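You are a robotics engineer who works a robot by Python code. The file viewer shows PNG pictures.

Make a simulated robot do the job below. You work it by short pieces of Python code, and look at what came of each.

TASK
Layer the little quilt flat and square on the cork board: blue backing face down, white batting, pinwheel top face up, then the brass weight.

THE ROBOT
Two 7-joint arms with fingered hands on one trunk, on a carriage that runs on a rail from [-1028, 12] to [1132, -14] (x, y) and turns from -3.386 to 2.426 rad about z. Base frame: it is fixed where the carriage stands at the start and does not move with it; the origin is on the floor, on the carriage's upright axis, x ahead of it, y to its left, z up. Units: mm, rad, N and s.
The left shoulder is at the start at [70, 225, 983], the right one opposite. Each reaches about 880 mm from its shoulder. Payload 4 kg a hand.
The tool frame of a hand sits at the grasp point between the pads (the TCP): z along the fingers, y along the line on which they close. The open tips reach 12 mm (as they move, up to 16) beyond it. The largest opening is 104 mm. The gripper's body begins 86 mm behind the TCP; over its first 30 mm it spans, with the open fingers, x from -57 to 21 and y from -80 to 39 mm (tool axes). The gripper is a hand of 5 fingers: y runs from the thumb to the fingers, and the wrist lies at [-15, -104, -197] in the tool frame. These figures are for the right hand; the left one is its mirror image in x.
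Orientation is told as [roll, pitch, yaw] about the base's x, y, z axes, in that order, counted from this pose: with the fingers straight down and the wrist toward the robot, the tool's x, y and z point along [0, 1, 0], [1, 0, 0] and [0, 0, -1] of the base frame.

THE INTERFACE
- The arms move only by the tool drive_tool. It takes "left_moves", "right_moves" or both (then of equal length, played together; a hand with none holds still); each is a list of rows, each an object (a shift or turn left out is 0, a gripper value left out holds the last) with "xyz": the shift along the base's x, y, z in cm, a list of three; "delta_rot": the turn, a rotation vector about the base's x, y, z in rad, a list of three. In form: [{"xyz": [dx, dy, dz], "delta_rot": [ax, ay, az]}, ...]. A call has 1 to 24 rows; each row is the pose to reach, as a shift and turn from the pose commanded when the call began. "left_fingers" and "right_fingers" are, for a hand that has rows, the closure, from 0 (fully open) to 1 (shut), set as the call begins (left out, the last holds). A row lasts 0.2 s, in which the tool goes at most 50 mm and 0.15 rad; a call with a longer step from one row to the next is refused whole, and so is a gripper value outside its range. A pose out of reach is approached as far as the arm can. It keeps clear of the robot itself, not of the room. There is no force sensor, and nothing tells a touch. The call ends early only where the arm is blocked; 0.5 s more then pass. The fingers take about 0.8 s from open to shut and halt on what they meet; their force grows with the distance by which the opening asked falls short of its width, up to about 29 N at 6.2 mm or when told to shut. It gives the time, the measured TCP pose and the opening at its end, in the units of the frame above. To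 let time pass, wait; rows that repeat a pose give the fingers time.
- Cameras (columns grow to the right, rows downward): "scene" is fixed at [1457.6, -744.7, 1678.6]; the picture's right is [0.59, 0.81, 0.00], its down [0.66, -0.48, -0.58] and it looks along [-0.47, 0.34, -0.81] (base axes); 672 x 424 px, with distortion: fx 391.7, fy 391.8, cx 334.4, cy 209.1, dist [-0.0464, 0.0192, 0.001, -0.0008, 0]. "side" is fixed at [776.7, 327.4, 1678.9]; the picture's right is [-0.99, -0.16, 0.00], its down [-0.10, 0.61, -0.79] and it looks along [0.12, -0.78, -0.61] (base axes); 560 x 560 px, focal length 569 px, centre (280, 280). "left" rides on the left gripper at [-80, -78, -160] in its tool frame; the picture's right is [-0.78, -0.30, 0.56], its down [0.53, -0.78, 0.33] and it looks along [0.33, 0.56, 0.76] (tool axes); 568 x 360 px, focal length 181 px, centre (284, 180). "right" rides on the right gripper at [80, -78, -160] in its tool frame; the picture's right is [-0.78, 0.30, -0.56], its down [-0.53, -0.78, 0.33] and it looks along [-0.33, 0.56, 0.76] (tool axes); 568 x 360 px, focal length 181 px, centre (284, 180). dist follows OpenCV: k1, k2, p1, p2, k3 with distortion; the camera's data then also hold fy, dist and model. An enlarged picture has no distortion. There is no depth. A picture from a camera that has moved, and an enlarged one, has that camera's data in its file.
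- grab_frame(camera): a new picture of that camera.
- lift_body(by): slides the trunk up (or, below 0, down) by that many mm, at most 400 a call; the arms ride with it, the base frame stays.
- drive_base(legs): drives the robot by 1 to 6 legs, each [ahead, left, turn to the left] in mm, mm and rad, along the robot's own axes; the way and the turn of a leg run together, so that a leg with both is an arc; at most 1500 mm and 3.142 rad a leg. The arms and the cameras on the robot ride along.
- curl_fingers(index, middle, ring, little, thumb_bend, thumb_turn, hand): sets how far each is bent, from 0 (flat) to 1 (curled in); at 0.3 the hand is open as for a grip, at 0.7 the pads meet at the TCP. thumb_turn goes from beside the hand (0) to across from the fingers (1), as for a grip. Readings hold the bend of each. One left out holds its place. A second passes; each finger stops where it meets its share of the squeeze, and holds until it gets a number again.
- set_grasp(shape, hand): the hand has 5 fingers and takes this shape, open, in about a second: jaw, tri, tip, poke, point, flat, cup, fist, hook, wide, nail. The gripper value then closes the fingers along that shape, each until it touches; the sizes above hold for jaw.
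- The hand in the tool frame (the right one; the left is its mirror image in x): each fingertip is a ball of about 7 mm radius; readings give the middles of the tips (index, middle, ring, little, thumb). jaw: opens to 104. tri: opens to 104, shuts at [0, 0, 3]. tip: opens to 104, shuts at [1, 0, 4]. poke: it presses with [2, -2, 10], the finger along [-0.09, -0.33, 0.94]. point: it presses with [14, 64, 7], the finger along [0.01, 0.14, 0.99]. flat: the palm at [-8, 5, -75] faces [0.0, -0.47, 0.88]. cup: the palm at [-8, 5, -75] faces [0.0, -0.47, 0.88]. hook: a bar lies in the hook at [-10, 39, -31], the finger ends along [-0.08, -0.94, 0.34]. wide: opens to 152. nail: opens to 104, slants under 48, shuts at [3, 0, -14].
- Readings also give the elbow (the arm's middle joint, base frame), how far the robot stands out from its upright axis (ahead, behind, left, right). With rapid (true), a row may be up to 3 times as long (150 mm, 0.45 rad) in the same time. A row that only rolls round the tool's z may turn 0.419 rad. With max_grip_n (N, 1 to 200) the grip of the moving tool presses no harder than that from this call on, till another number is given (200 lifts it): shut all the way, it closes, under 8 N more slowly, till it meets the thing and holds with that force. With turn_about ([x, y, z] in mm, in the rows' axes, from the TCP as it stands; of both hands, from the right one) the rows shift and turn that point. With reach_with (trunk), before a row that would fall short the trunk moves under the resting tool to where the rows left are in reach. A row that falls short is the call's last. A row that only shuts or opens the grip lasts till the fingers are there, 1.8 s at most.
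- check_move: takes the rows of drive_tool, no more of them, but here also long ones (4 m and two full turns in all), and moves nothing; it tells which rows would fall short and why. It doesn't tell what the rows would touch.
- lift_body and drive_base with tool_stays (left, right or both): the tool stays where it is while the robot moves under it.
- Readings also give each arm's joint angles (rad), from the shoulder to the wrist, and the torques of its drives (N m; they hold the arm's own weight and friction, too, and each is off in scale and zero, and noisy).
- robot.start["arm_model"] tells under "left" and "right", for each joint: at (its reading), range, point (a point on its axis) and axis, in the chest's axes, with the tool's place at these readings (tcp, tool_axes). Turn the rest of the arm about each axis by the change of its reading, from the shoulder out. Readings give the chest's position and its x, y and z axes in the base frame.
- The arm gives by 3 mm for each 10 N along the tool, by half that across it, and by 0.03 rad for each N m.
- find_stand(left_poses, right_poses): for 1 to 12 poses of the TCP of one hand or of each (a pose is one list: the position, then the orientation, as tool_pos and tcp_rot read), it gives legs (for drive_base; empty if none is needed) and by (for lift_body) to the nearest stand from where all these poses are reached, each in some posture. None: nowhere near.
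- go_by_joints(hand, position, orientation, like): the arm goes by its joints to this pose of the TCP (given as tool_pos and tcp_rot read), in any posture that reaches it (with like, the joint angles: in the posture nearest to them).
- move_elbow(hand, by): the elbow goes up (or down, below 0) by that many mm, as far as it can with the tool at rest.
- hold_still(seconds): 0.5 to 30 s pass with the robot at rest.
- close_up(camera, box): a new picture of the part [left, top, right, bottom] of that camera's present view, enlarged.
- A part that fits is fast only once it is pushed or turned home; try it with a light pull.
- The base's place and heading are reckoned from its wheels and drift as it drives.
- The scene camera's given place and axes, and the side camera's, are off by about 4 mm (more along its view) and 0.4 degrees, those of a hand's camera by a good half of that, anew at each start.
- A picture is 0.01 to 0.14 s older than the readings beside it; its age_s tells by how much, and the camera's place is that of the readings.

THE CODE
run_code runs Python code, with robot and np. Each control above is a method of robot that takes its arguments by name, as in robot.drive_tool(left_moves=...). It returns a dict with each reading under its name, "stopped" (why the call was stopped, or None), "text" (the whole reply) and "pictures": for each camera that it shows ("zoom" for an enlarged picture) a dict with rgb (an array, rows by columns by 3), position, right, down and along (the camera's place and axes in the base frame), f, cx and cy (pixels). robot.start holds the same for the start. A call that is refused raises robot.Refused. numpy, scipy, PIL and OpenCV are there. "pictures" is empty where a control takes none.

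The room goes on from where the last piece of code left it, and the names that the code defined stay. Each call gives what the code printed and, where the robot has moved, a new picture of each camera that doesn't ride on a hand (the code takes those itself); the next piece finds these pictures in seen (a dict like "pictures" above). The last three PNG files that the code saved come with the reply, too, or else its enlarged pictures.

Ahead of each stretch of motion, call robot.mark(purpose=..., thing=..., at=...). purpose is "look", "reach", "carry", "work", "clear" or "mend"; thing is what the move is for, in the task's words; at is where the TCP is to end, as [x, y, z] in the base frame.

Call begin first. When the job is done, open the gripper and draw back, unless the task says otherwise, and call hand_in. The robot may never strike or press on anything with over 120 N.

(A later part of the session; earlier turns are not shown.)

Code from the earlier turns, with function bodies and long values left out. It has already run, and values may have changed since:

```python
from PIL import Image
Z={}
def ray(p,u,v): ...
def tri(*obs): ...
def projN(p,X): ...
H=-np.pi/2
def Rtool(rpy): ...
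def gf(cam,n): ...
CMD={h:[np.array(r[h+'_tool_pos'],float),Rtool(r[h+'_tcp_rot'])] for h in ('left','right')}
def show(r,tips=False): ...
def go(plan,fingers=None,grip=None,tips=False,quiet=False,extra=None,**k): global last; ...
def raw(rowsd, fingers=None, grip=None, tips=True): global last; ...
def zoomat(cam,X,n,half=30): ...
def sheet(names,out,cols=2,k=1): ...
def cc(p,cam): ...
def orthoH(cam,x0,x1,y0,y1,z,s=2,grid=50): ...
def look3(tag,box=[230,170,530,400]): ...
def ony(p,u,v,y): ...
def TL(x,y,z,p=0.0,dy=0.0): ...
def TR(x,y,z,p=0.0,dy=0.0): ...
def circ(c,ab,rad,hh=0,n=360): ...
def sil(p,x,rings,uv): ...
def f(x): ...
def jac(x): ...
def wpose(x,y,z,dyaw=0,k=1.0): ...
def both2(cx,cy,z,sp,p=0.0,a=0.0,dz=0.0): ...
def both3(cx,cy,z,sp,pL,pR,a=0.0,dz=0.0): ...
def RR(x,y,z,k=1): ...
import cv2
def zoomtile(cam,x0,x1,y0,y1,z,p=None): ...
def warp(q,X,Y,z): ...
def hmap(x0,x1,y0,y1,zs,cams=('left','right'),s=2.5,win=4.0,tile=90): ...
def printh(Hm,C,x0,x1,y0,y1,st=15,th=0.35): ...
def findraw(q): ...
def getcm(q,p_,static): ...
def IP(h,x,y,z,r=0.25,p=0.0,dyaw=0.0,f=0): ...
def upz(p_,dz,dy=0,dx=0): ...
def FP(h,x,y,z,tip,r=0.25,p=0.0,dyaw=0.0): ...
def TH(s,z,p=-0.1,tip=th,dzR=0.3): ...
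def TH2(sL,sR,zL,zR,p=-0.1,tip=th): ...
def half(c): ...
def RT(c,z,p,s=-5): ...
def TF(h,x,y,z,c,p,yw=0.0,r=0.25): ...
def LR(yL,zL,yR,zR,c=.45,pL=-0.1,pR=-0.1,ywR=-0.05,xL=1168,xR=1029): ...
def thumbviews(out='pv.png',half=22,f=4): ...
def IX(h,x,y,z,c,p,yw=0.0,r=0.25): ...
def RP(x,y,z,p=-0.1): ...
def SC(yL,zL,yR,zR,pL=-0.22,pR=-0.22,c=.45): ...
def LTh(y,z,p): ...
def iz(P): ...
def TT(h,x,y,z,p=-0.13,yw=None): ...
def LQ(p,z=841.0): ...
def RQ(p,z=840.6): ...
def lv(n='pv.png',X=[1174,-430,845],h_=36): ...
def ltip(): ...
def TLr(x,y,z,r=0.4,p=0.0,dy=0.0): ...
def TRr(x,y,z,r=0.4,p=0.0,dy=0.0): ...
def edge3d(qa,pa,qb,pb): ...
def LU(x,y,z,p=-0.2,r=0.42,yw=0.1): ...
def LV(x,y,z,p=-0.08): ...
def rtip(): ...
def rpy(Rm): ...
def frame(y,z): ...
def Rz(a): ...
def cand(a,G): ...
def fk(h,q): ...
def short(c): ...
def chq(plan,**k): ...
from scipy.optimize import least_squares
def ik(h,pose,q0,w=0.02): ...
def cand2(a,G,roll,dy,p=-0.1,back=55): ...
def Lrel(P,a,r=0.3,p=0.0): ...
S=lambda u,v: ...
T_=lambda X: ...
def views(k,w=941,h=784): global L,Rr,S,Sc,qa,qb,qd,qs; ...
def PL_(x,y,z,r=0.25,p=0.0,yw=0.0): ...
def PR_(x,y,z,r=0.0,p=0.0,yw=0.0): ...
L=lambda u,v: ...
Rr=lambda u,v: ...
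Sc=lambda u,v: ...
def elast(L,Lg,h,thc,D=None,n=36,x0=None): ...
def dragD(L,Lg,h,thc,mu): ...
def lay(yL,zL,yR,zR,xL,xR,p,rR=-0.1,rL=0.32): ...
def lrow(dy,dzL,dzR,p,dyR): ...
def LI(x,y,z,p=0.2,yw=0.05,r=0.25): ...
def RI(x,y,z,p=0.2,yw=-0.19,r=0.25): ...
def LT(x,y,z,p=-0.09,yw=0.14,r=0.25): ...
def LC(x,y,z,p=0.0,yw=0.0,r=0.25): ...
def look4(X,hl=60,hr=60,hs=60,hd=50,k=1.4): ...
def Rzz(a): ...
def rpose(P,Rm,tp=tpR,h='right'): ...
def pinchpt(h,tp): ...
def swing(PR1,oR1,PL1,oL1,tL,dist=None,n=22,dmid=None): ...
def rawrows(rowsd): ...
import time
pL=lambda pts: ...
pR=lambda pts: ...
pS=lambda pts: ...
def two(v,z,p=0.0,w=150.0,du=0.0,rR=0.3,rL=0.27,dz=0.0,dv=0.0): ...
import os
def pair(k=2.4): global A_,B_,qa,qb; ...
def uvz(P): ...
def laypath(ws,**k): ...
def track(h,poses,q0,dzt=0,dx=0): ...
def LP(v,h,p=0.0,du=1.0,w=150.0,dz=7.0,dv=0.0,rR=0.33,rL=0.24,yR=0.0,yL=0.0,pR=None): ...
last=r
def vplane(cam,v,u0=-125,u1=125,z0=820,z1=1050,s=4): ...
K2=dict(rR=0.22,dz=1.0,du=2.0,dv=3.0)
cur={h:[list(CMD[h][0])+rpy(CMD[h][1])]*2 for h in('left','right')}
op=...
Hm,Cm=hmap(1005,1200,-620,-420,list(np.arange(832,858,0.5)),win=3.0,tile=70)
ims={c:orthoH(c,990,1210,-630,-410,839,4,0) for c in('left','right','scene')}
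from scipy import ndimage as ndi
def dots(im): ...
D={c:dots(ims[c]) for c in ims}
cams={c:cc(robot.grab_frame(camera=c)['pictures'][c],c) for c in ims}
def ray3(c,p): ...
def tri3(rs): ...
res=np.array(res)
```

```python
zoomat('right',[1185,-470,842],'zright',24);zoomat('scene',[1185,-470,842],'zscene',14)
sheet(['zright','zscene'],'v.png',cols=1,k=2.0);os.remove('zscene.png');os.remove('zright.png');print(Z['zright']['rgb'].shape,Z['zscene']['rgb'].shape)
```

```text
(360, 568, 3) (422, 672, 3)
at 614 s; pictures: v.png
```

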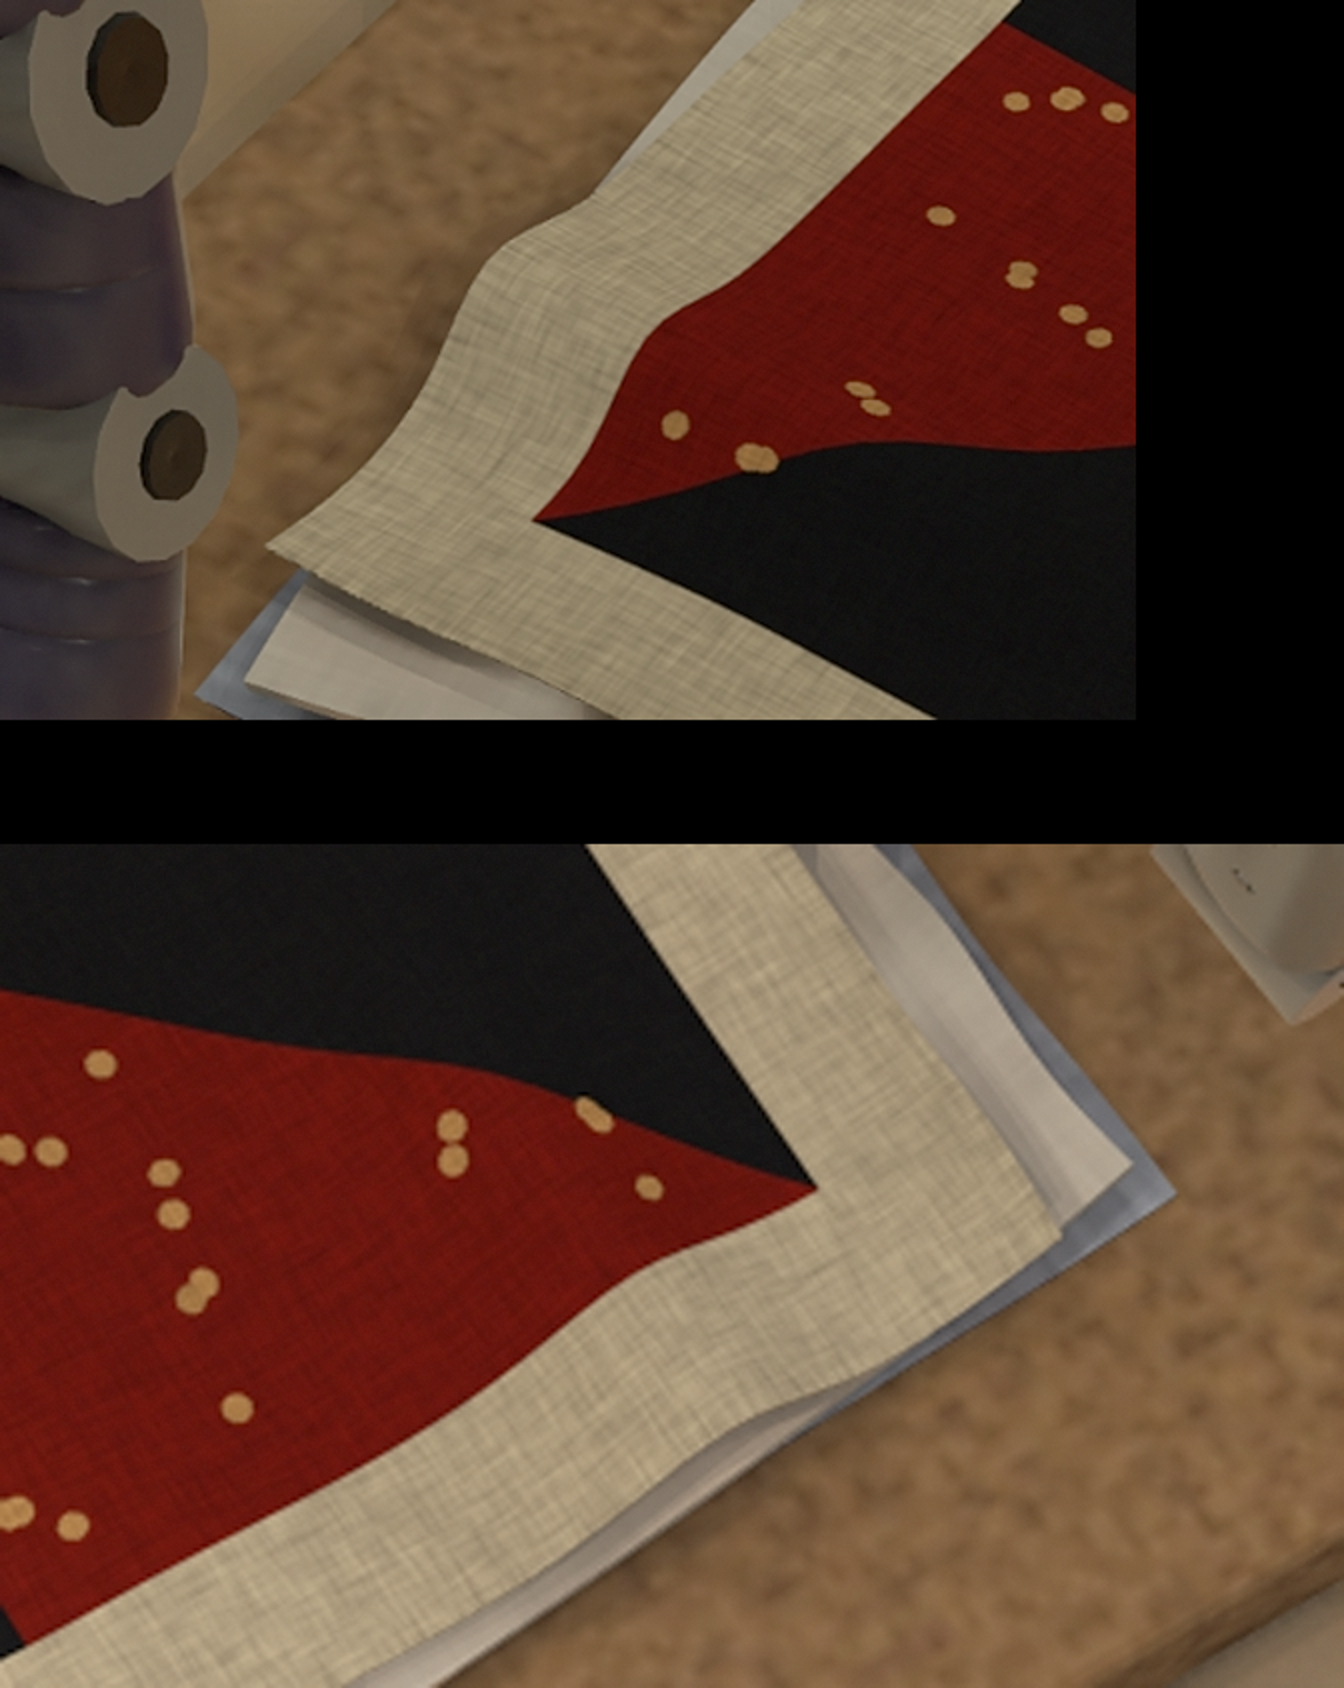

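```python
qb=cc(Z['zright'],'right');qs=cc(Z['zscene'],'scene')
B_=lambda u,v:(qb,u/2,v/2);S_=lambda u,v:(qs,u/2,v/2-422)
for n_,a,b in [('corner',(265,547),(1062,1238)),('inner',(532,520),(819,1190)),('bat',(245,681),(1132,1164)),('blue',(195,694),(1177,1193)),('crest edge',(492,255),(735,1425)),('crest in',(655,328),(640,1272)),('dot',(675,425),(650,1188)),('dot2',(940,216),(237,1408)),('midL',(1002,23),(28,1644))]:
    print(n_,tri(B_(*a),S_(*b)))
zoomat('scene',[1335,-456,838],'zscene',16);zoomat('left',[1335,-456,838],'zleft',40);gf('right','r0')
```

```text
corner (array([1195.5, -441.6,  839.2]), [0.8, 0.8])
inner (array([1181. , -454.2,  838.5]), [0.7, 0.7])
bat (array([1192.6, -431.8,  835.1]), [0.8, 0.8])
blue (array([1195.9, -429.8,  833.2]), [0.7, 0.7])
crest edge (array([1193.9, -473.4,  843.3]), [0.6, 0.6])
crest in (array([1179.8, -472.3,  844.8]), [0.1, 0.1])
dot (array([1174.5, -466.1,  842.5]), [0.7, 0.7])
dot2 (array([1168.7, -501.7,  837.7]), [0.8, 0.8])
midL (array([1174.5, -526.1,  837.1]), [0.7, 0.7])
at 614 s; pictures: zscene.png, zleft.png, r0.png
```

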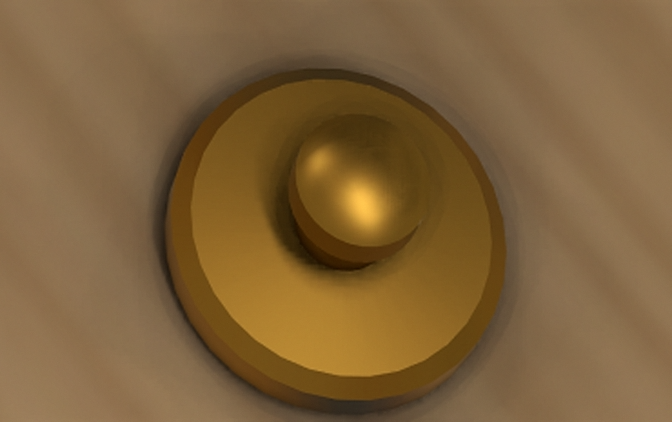

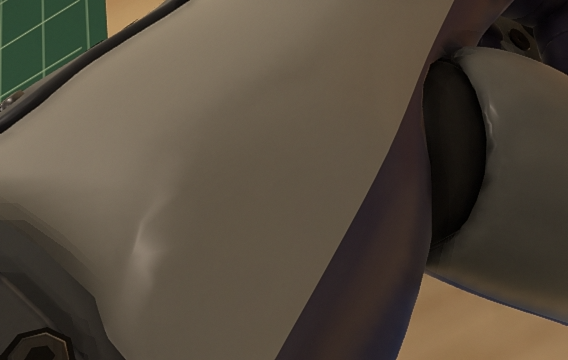

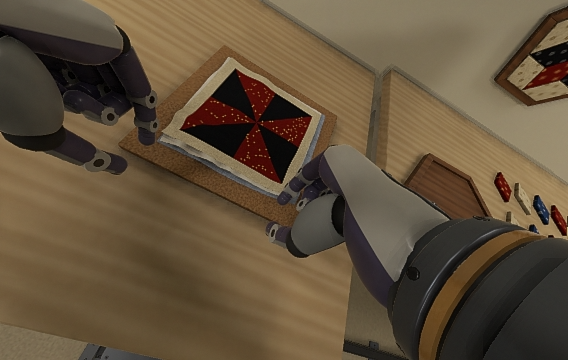

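```python
tiL8=[0.3,17.7,3.7]
LI8=lambda x,y,z,p=0.25: FP('left',x,y,z,tiL8,0.25,p,0.05)
pl={'left':[LI8(1182,-450,870,0.2),LI8(1181,-470,860),LI8(1181,-471.5,851),LI8(1181,-471.5,843.3)],
    'right':[TRr(1000,-400,905,0.22,0.12,-0.15),TRr(955,-420,940,0.22,0.12,-0.15),TRr(925,-430,962,0.22,0.12,-0.15),TRr(915,-433,968,0.22,0.12,-0.15)]}
t=chq(pl,step=14);print(t)
if t.startswith('every'):
    robot.mark(purpose='work',thing='pinwheel top, pat the ridge flat',at=[float(x) for x in pl['left'][-1][:3]])
    r=go(pl,step=14);ltip()
    zoomat('left',[1180,-470,842],'zleft',30);zoomat('right',[1180,-470,842],'zright',20)
    sheet(['zleft','zright'],'v.png',cols=1,k=2.0);os.remove('zleft.png');os.remove('zright.png')
```

```text
every row is in reach
left [1184.6 -456.5  851.7] [-0.25, 0.245, -1.639] dev [ 1.5 -0.9  0.8] w 21.5 q [ 1.75  0.87 -1.98  2.15  1.19 -0.93  1.36]
right [ 913.8 -432.8  965.8] [0.226, 0.121, -1.6] dev [-1.2  0.2 -2.2] w 23.1 q [ 2.01  1.04 -1.83  2.47 -1.88  1.28 -1.44]
chest [1025.1, -13.1, 1117.8] t 617.5
index [1182.9 -472.7  843.9] thumb [1185.1 -436.9  853.9] [0.3, 17.7, 3.7] [-0.2, -19.5, 2.7] [0.62, 0.93, 0.95, 0.96, 0.61, 1.0]
at 618 s; pictures: scene, side, v.png
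```

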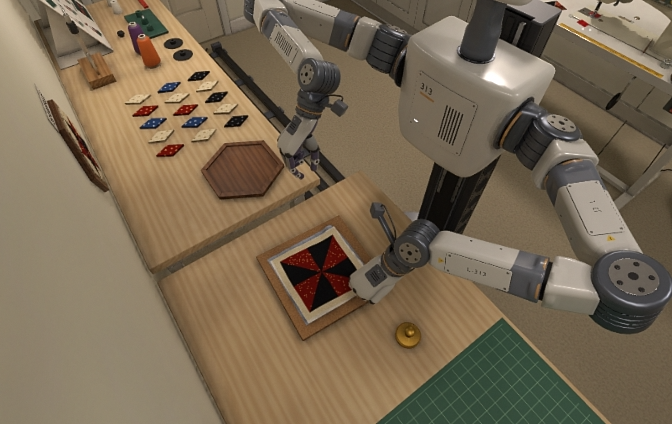

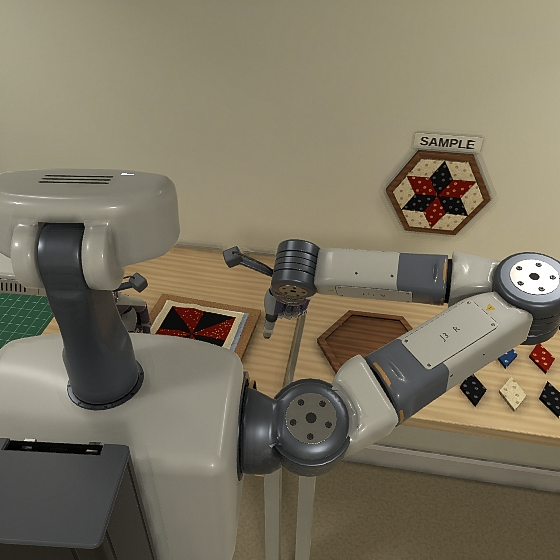

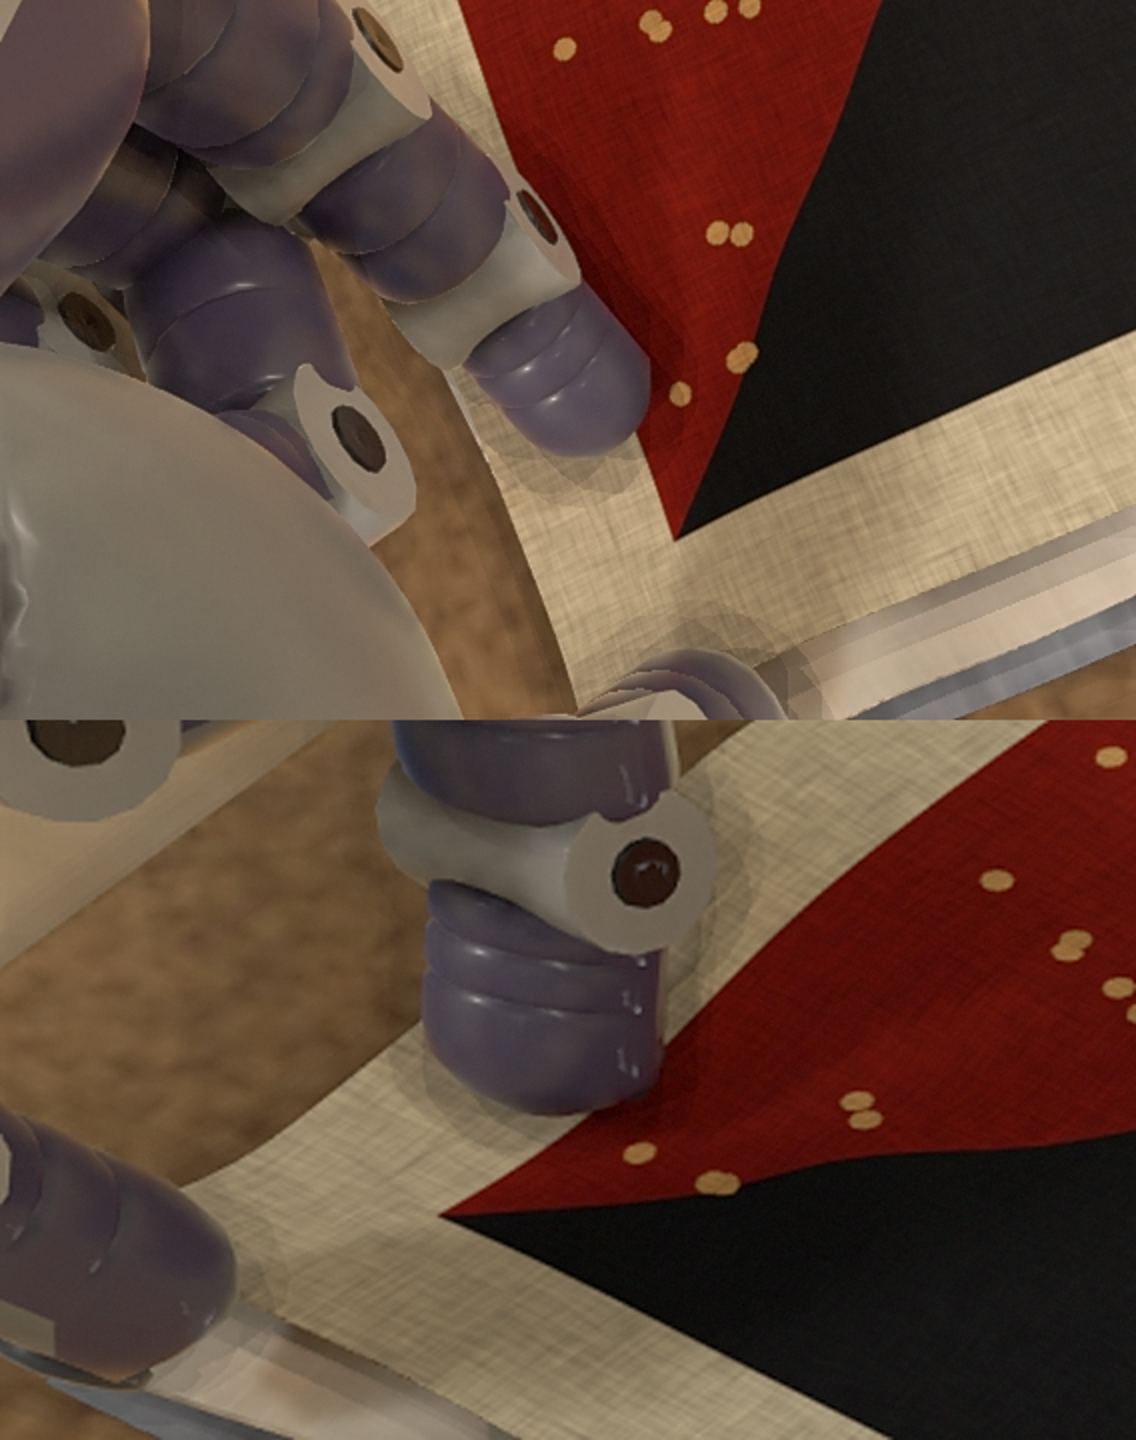

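```python
robot.mark(purpose='reach',thing='brass weight',at=[1335,-456,852])
WP=lambda x,y,z,r=0.0,p=0.0,yw=0.0:[x,y,z,-r,p,H+yw]
pl={'left':[LI8(1181,-471.5,856),LI8(1195,-468,880,0.2),WP(1275,-460,908,0.1,0.06,-0.03),WP(1335,-456,900,0,0,0)]}
t=chq(pl,step=24);print(t)
print(chq({'left':pl['left']+[WP(1335,-456,853),WP(1335,-456,900),WP(1099,-521,905),WP(1099,-521,868)]},step=35))
if t.startswith('every'):
    r=go(pl,step=24)
    r=robot.set_grasp(shape='tri',hand='left');last=r;show(r,True)
    zoomat('left',[1335,-456,840],'zleft',32);zoomat('right',[1180,-470,842],'zright',20);zoomat('scene',[1185,-470,842],'zscene',14)
    sheet(['zleft','zright','zscene'],'v.png',cols=2,k=1.5);os.remove('zleft.png');os.remove('zright.png');os.remove('zscene.png')
```

```text
every row is in reach
every row is in reach
left [1335.3 -455.9  899.4] [-0.005, -0.004, -1.572] dev [ 0.3  0.1 -0.6] w 22.3 q [ 1.9   1.28 -2.02  2.3   0.98 -1.04  1.1 ]
right [ 913.8 -432.7  966. ] [0.226, 0.121, -1.6] dev [-1.2  0.3 -2. ] w 23.1 q [ 2.    1.04 -1.83  2.47 -1.89  1.28 -1.44]
chest [1024.8, -11.1, 1116.6] t 620.0
left [1334.8 -455.9  899.3] [-0.005, -0.002, -1.572] dev [-0.2  0.1 -0.7] w 92.2 q [ 1.9   1.28 -2.02  2.3   0.98 -1.05  1.1 ]
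   tool [[-8.0, 58.3, 2.6], [8.7, 55.5, 4.8], [25.1, -7.0, -56.0], [35.6, -8.1, -62.3], [0.3, -57.5, 2.3]] bend [0.32, 0.33, 0.95, 0.96, 0.35, 0.98]
   index [1326.7 -514.2  896.9] thumb [1335.2 -398.4  896.9] others z [894.6 955.2 961.4] tau [ 7.56 -6.69  8.42 -0.44 -0.67  0.8  -0.2 ]
right [ 913.8 -432.8  965.9] [0.226, 0.121, -1.6] dev [-1.2  0.2 -2.1] w 23.1 q [ 2.    1.04 -1.83  2.47 -1.89  1.28 -1.44]
   tool [[-0.3, 17.1, 3.7], [-8.7, -3.9, -47.0], [-24.2, -6.8, -56.6], [-36.1, -8.5, -62.2], [-0.4, -19.4, 2.8]] bend [0.62, 0.93, 0.95, 0.96, 0.61, 1.0]
   index [ 913.9 -449.3  960.2] thumb [ 914.6 -413.2  965.4] others z [1009.9 1016.1 1019.1] tau [ 8.25 -3.43  4.98 -1.93 -0.66 -0.03 -0.01]
chest [1024.7, -11.2, 1116.6] t 620.9
at 623 s; pictures: scene, side
```

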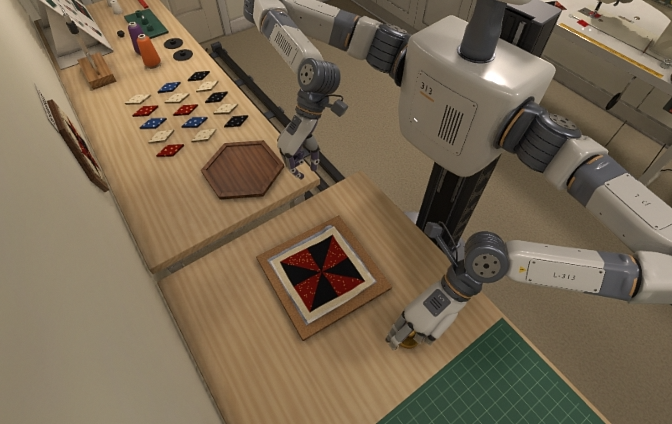

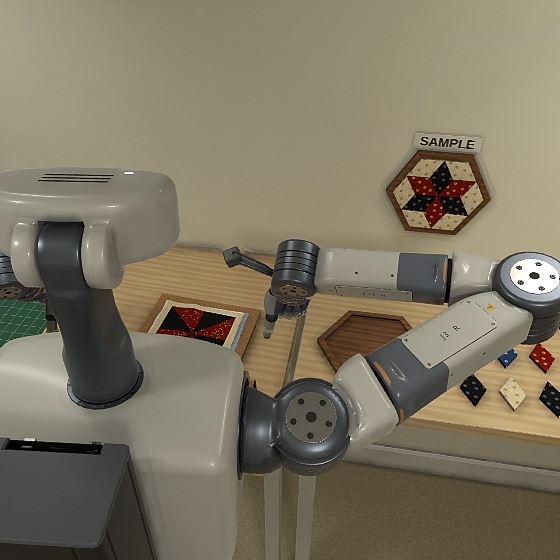

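```python
sheet(['zleft','zright','zscene'],'v.png',cols=2,k=1.5)
zoomat('right',[1335,-456,840],'zw',16)
```

```text
at 625 s; pictures: zw.png
```

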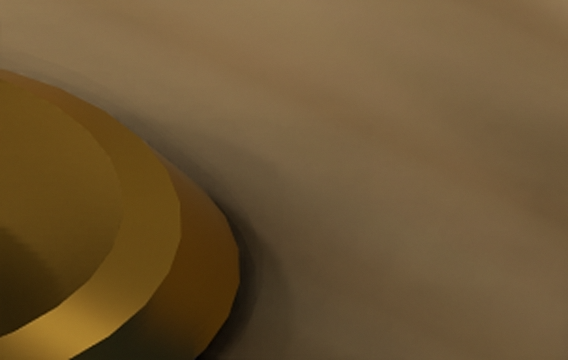

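View /workdir/runs/start0/v.png

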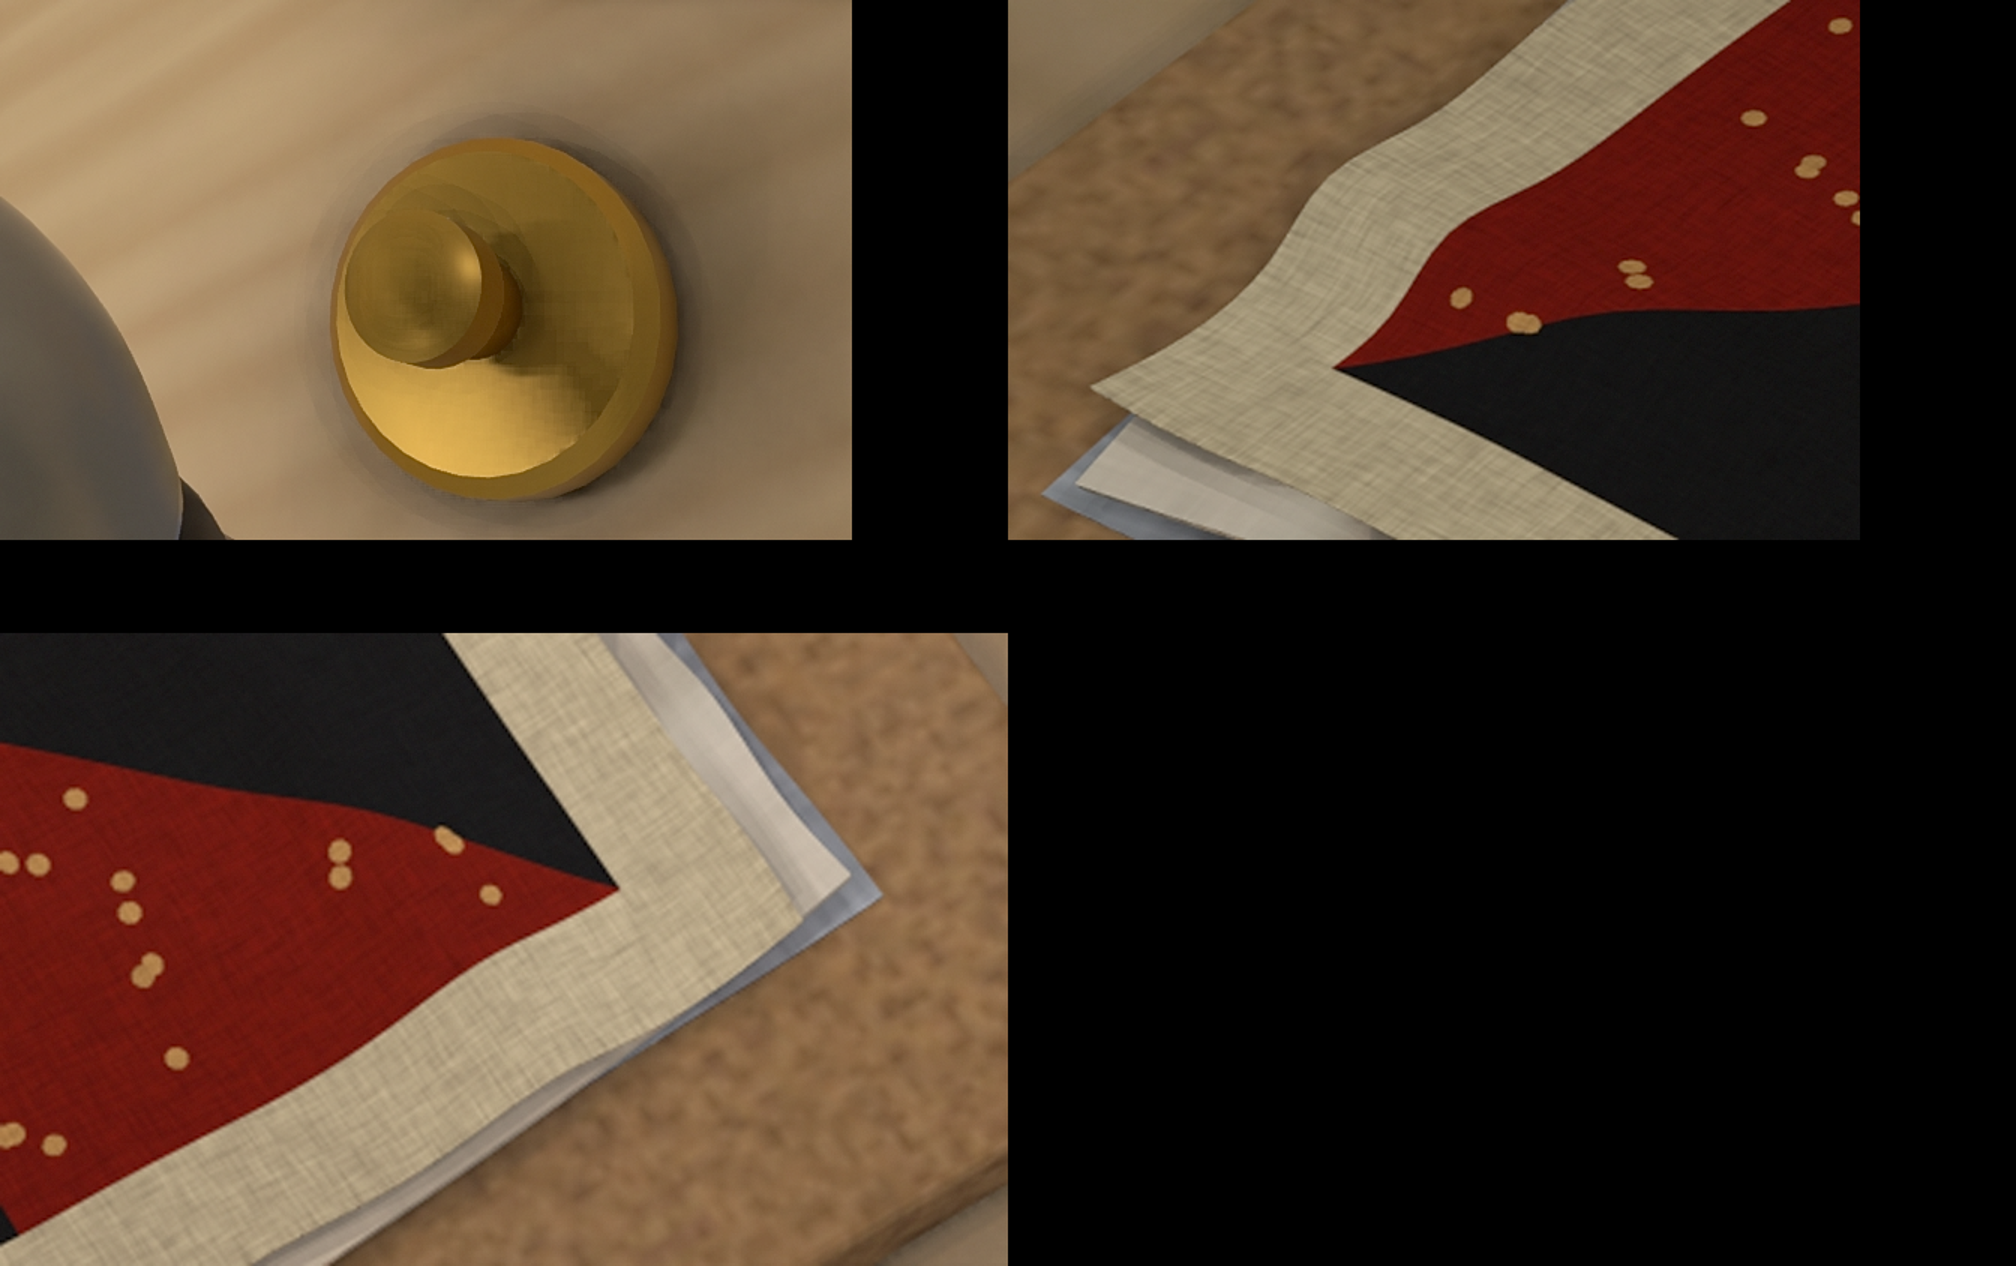

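```python
qa=cc(Z['zleft'],'left')
circ={'c1':[(633,315),(590,435),(480,477),(380,425),(337,315),(400,183),(490,152),(590,200)],
'c2':[(660,320),(610,450),(495,499),(370,430),(331,315),(400,172),(495,138),(610,190)],
'b':[(678,320),(655,420),(620,463),(660,235)],
'k1':[(481,285),(465,335),(413,362),(360,335),(345,285),(365,228),(413,209),(462,235)],
'k2':[(503,292),(488,340),(440,368),(487,245)],'n':[(522,305),(510,343),(480,358),(512,270)]}
def onz0(q,u,v,z):
    o,dd=ray(q,u,v);return o+dd*(z-o[2])/dd[2]
def resw(p):
    cx,cy,r1,z1,r2,z2,r3,z3,z4,r5,z5=p;out=[]
    for k_,r_,z_ in (('c1',r1,z1),('c2',r2,z2),('b',r2,821.3),('k1',r3,z3),('k2',r3,z4),('n',r5,z5)):
        for u,v in circ[k_]:
            X=onz0(qa,u/1.5,v/1.5,z_);out.append(np.hypot(X[0]-cx,X[1]-cy)-r_)
    return out
s=least_squares(resw,[1335,-456,25,833,28,830,11,852,846,7.5,836]);print(s.x.round(1),np.std(s.fun).round(2))
qb=cc(Z['zright'],'right');qs=cc(Z['zscene'],'scene')
B_=lambda u,v:(qb,(u-1008)/1.5,v/1.5);S_=lambda u,v:(qs,u/1.5,(v-633)/1.5)
for n_,a,b in [('corner',(1090,386),(803,921)),('inner',(1333,368),(620,889)),('crest in',(1457,226),(483,960)),('dot',(1461,298),(490,895)),('dot2',(1753,118),(176,1058))]:
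    print(n_,tri(B_(*a),S_(*b)))
```

```text
[1334.7 -453.3   25.   833.5   27.9  830.5   11.   857.3  849.3    8.2  835.4] 0.27
corner (array([1195.8, -441.1,  841.6]), [1.0, 1.0])
inner (array([1181.4, -453.6,  840.1]), [1.0, 1.0])
crest in (array([1180.4, -472.2,  844.4]), [0.2, 0.2])
dot (array([1175.1, -465.9,  843.1]), [1.1, 1.1])
dot2 (array([1169.3, -501.9,  839.3]), [1.2, 1.2])
at 625 s; pictures: none, as the robot has not moved
```

```python
gp=WP(1334.5,-452.5,855.3,0.02,-0.02,0)
r=go({'left':[WP(1334.6,-453,875,0.01,-0.01,0),gp]},step=14,fingers={'left':0.58},tips=True)
zoomat('left',[1335,-453,845],'zleft',40)
```

```text
left [1333.3 -452.8  854.3] [-0.017, -0.019, -1.57] dev [-1.2 -0.3 -1. ] w 44.0 q [ 1.84  1.27 -2.13  2.29  0.8  -0.95  1.21]
   tool [[-9.4, 29.7, 3.3], [8.7, 29.6, 3.8], [25.1, -7.0, -56.0], [35.6, -8.1, -62.3], [-0.5, -27.3, 3.6]] bend [0.52, 0.52, 0.95, 0.96, 0.54, 1.0]
   index [1323.9 -482.6  851.7] thumb [1332.7 -425.6  850.2] others z [850.9 909.7 915.8] tau [ 7.66 -5.75  8.48  0.19 -0.62  0.7  -0.18]
right [ 913.7 -432.7  965.9] [0.226, 0.121, -1.6] dev [-1.3  0.3 -2.1] w 23.1 q [ 2.02  1.04 -1.85  2.47 -1.88  1.27 -1.43]
   tool [[-0.3, 17.1, 3.7], [-8.7, -3.9, -47.0], [-24.2, -6.8, -56.6], [-36.1, -8.5, -62.2], [-0.4, -19.4, 2.8]] bend [0.62, 0.93, 0.95, 0.96, 0.61, 1.0]
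   index [ 913.8 -449.2  960.2] thumb [ 914.5 -413.1  965.4] others z [1009.9 1016.1 1019.1] tau [ 8.35 -3.49  5.08 -1.97 -0.65 -0.07 -0.01]
chest [1025.3, -12.2, 1117.6] t 628.9
at 629 s; pictures: scene, side, zleft.png
```

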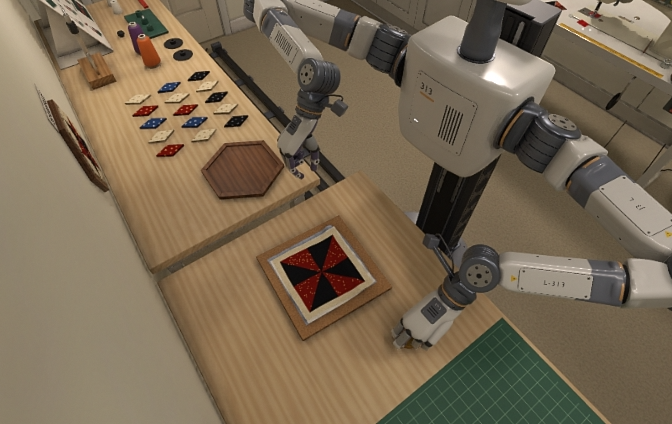

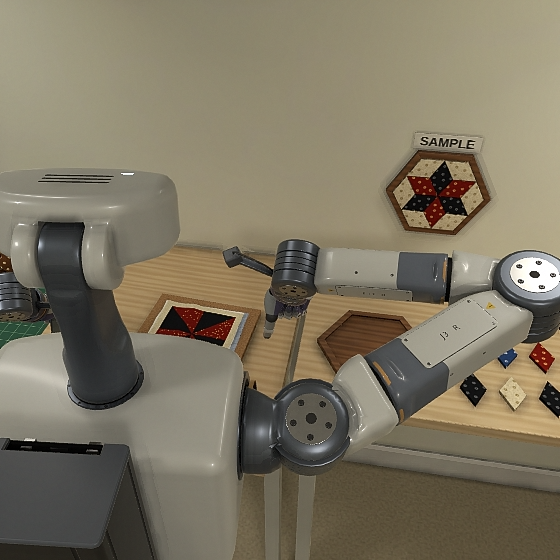

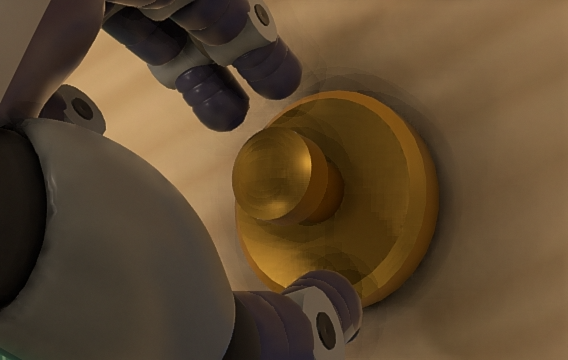

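```python
gp=WP(1336.0,-452.5,856.6,0.01,0.005,0)
r=raw({'left':[gp]*7},fingers={'left':1.0},grip=7.9,tips=True)
zoomat('left',[1335,-453,845],'zleft',40)
```

```text
left [1335.3 -453.   853.7] [-0.012, 0.003, -1.57] dev [-0.7 -0.5 -2.9] w 17.0 q [ 1.85  1.26 -2.12  2.28  0.84 -0.96  1.19]
   tool [[-9.2, 15.3, 3.3], [8.5, 11.2, 3.8], [25.2, -6.2, -63.7], [36.1, -6.0, -69.0], [0.8, -17.2, 2.3]] bend [0.64, 0.66, 1.0, 1.0, 0.62, 1.0]
   index [1326.1 -468.3  850.5] thumb [1336.1 -435.8  851.4] others z [849.8 917.1 922.3] tau [ 8.15 -5.57  8.99  0.22 -0.75  0.93 -0.16]
right [ 913.9 -433.   965.8] [0.226, 0.121, -1.6] dev [-1.1  0.  -2.2] w 23.1 q [ 2.02  1.04 -1.85  2.47 -1.88  1.27 -1.43]
   tool [[-0.3, 17.1, 3.7], [-8.7, -3.9, -47.0], [-24.2, -6.8, -56.6], [-36.1, -8.5, -62.2], [-0.4, -19.4, 2.8]] bend [0.62, 0.93, 0.95, 0.96, 0.61, 1.0]
   index [ 914.  -449.5  960.1] thumb [ 914.7 -413.4  965.3] others z [1009.8 1016.  1019. ] tau [ 8.33 -3.48  4.93 -1.86 -0.64 -0.02 -0.03]
chest [1025.5, -12.4, 1117.6] t 631.5
at 632 s; pictures: scene, side, zleft.png
```

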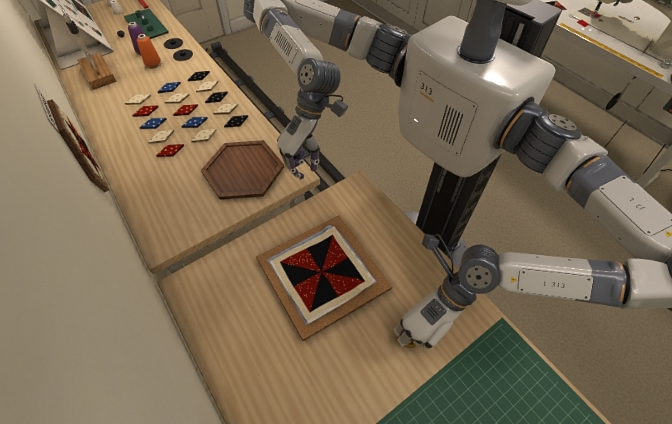

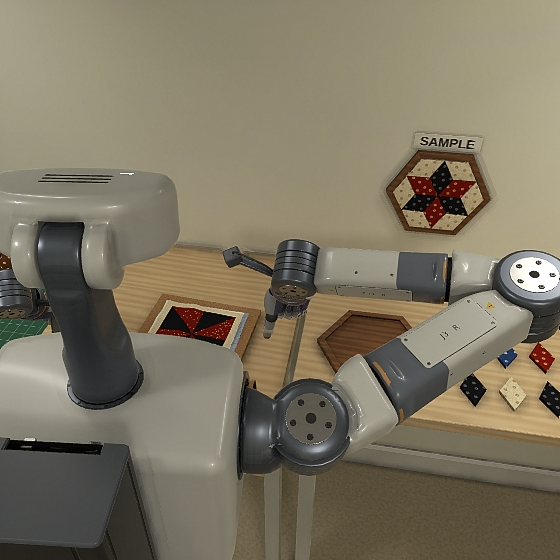

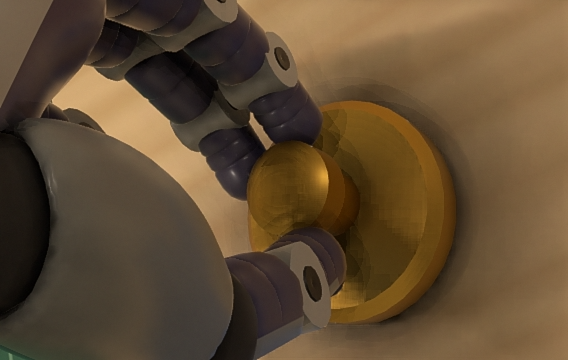

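```python
Zg=Z['zleft']
robot.mark(purpose='carry',thing='brass weight',at=[1100,-521,872])
r=go({'left':[WP(1336,-452.5,868,0.01,0.005,0),WP(1330,-454,888,0.01,0.005,0)]},step=9,tips=True)
R_=Rtool(last['left_tcp_rot']);P_=np.array(last['left_tool_pos'])
zoomat('left',P_+[-0.3,0,-8.7],'zleft',40)
sheet([np.asarray(Zg['rgb']),'zleft'],'v.png',k=1.6)
```

```text
left [1329.  -454.6  887.8] [-0.012, 0.001, -1.57] dev [-1.  -0.6 -0.2] w 0.1 q [ 1.91  1.26 -2.07  2.3   0.95 -1.02  1.14]
   tool [[-8.7, 7.0, 4.4], [8.4, 4.0, 3.7], [25.2, -6.6, -55.1], [36.5, -8.2, -61.6], [-1.7, -6.2, 3.1]] bend [0.7, 0.71, 0.95, 0.96, 0.7, 1.0]
   index [1320.3 -461.6  883.5] thumb [1327.3 -448.4  884.7] others z [884.  942.6 949. ] tau [ 7.48 -7.03  8.36 -0.32 -0.63  0.8  -0.22]
right [ 913.8 -432.9  965.8] [0.226, 0.121, -1.6] dev [-1.2  0.1 -2.2] w 23.1 q [ 2.02  1.04 -1.85  2.47 -1.88  1.27 -1.43]
   tool [[-0.3, 17.1, 3.7], [-8.7, -3.9, -47.0], [-24.2, -6.8, -56.6], [-36.1, -8.5, -62.2], [-0.4, -19.4, 2.8]] bend [0.62, 0.93, 0.95, 0.96, 0.61, 1.0]
   index [ 913.9 -449.4  960.1] thumb [ 914.6 -413.3  965.3] others z [1009.8 1016.  1019. ] tau [ 8.48 -3.49  4.96 -1.9  -0.67 -0.04 -0.01]
chest [1025.4, -12.3, 1117.6] t 633.0
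at 633 s; pictures: scene, side, zleft.png, v.png
```

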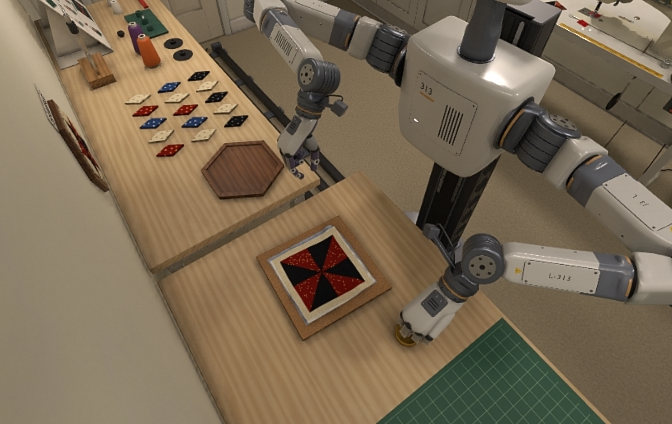

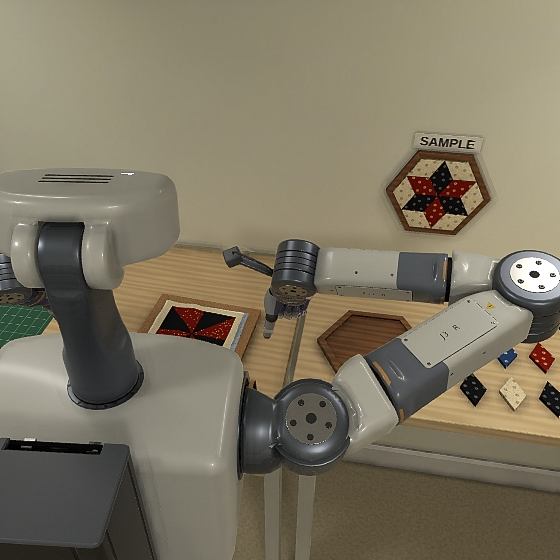

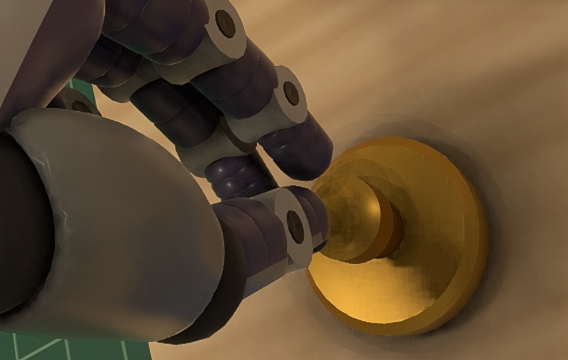

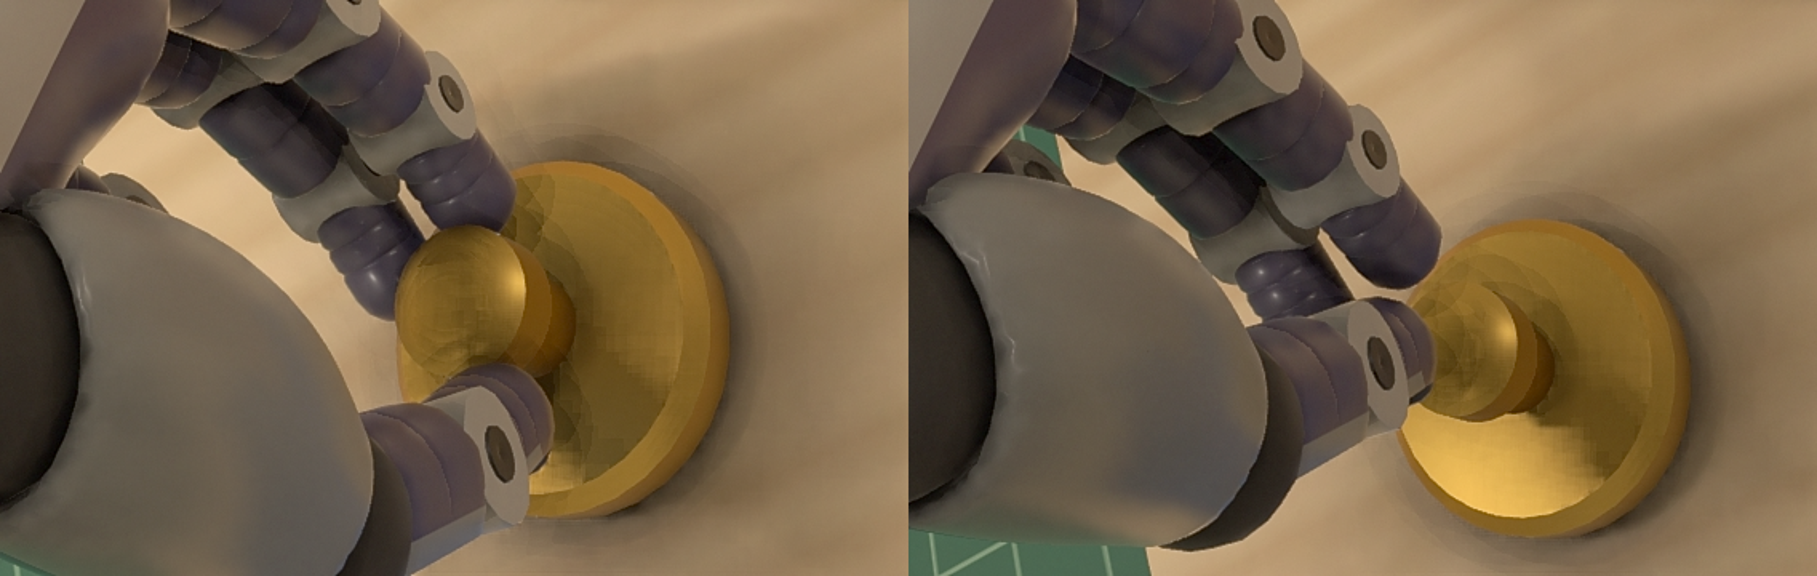

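```python
qa=cc(Z['zleft'],'left')
im=np.asarray(Z['zleft']['rgb']).copy()
def drawW(im,q,c,dz=0,Rm=np.eye(3),col=(0,255,0)):
    for r_,z_ in ((25,833.5),(27.9,830.5),(27.9,821.3),(11,857.3),(11,849.3)):
        a=np.linspace(0,2*np.pi,40);P=np.stack([r_*np.cos(a),r_*np.sin(a),np.full(40,z_-821.3)],1)@Rm.T+[c[0],c[1],821.3+dz]
        U,V=projN(q,P)
        for u,v in zip(U,V): cv2.circle(im,(int(round(u*3)),int(round(v*3))),2,col,-1)
    return im
im=cv2.resize(im,None,fx=3,fy=3,interpolation=cv2.INTER_CUBIC)
Image.fromarray(drawW(im,qa,(1334.7,-453.3))).save('o.png')
```

```text
at 633 s; pictures: o.png
```

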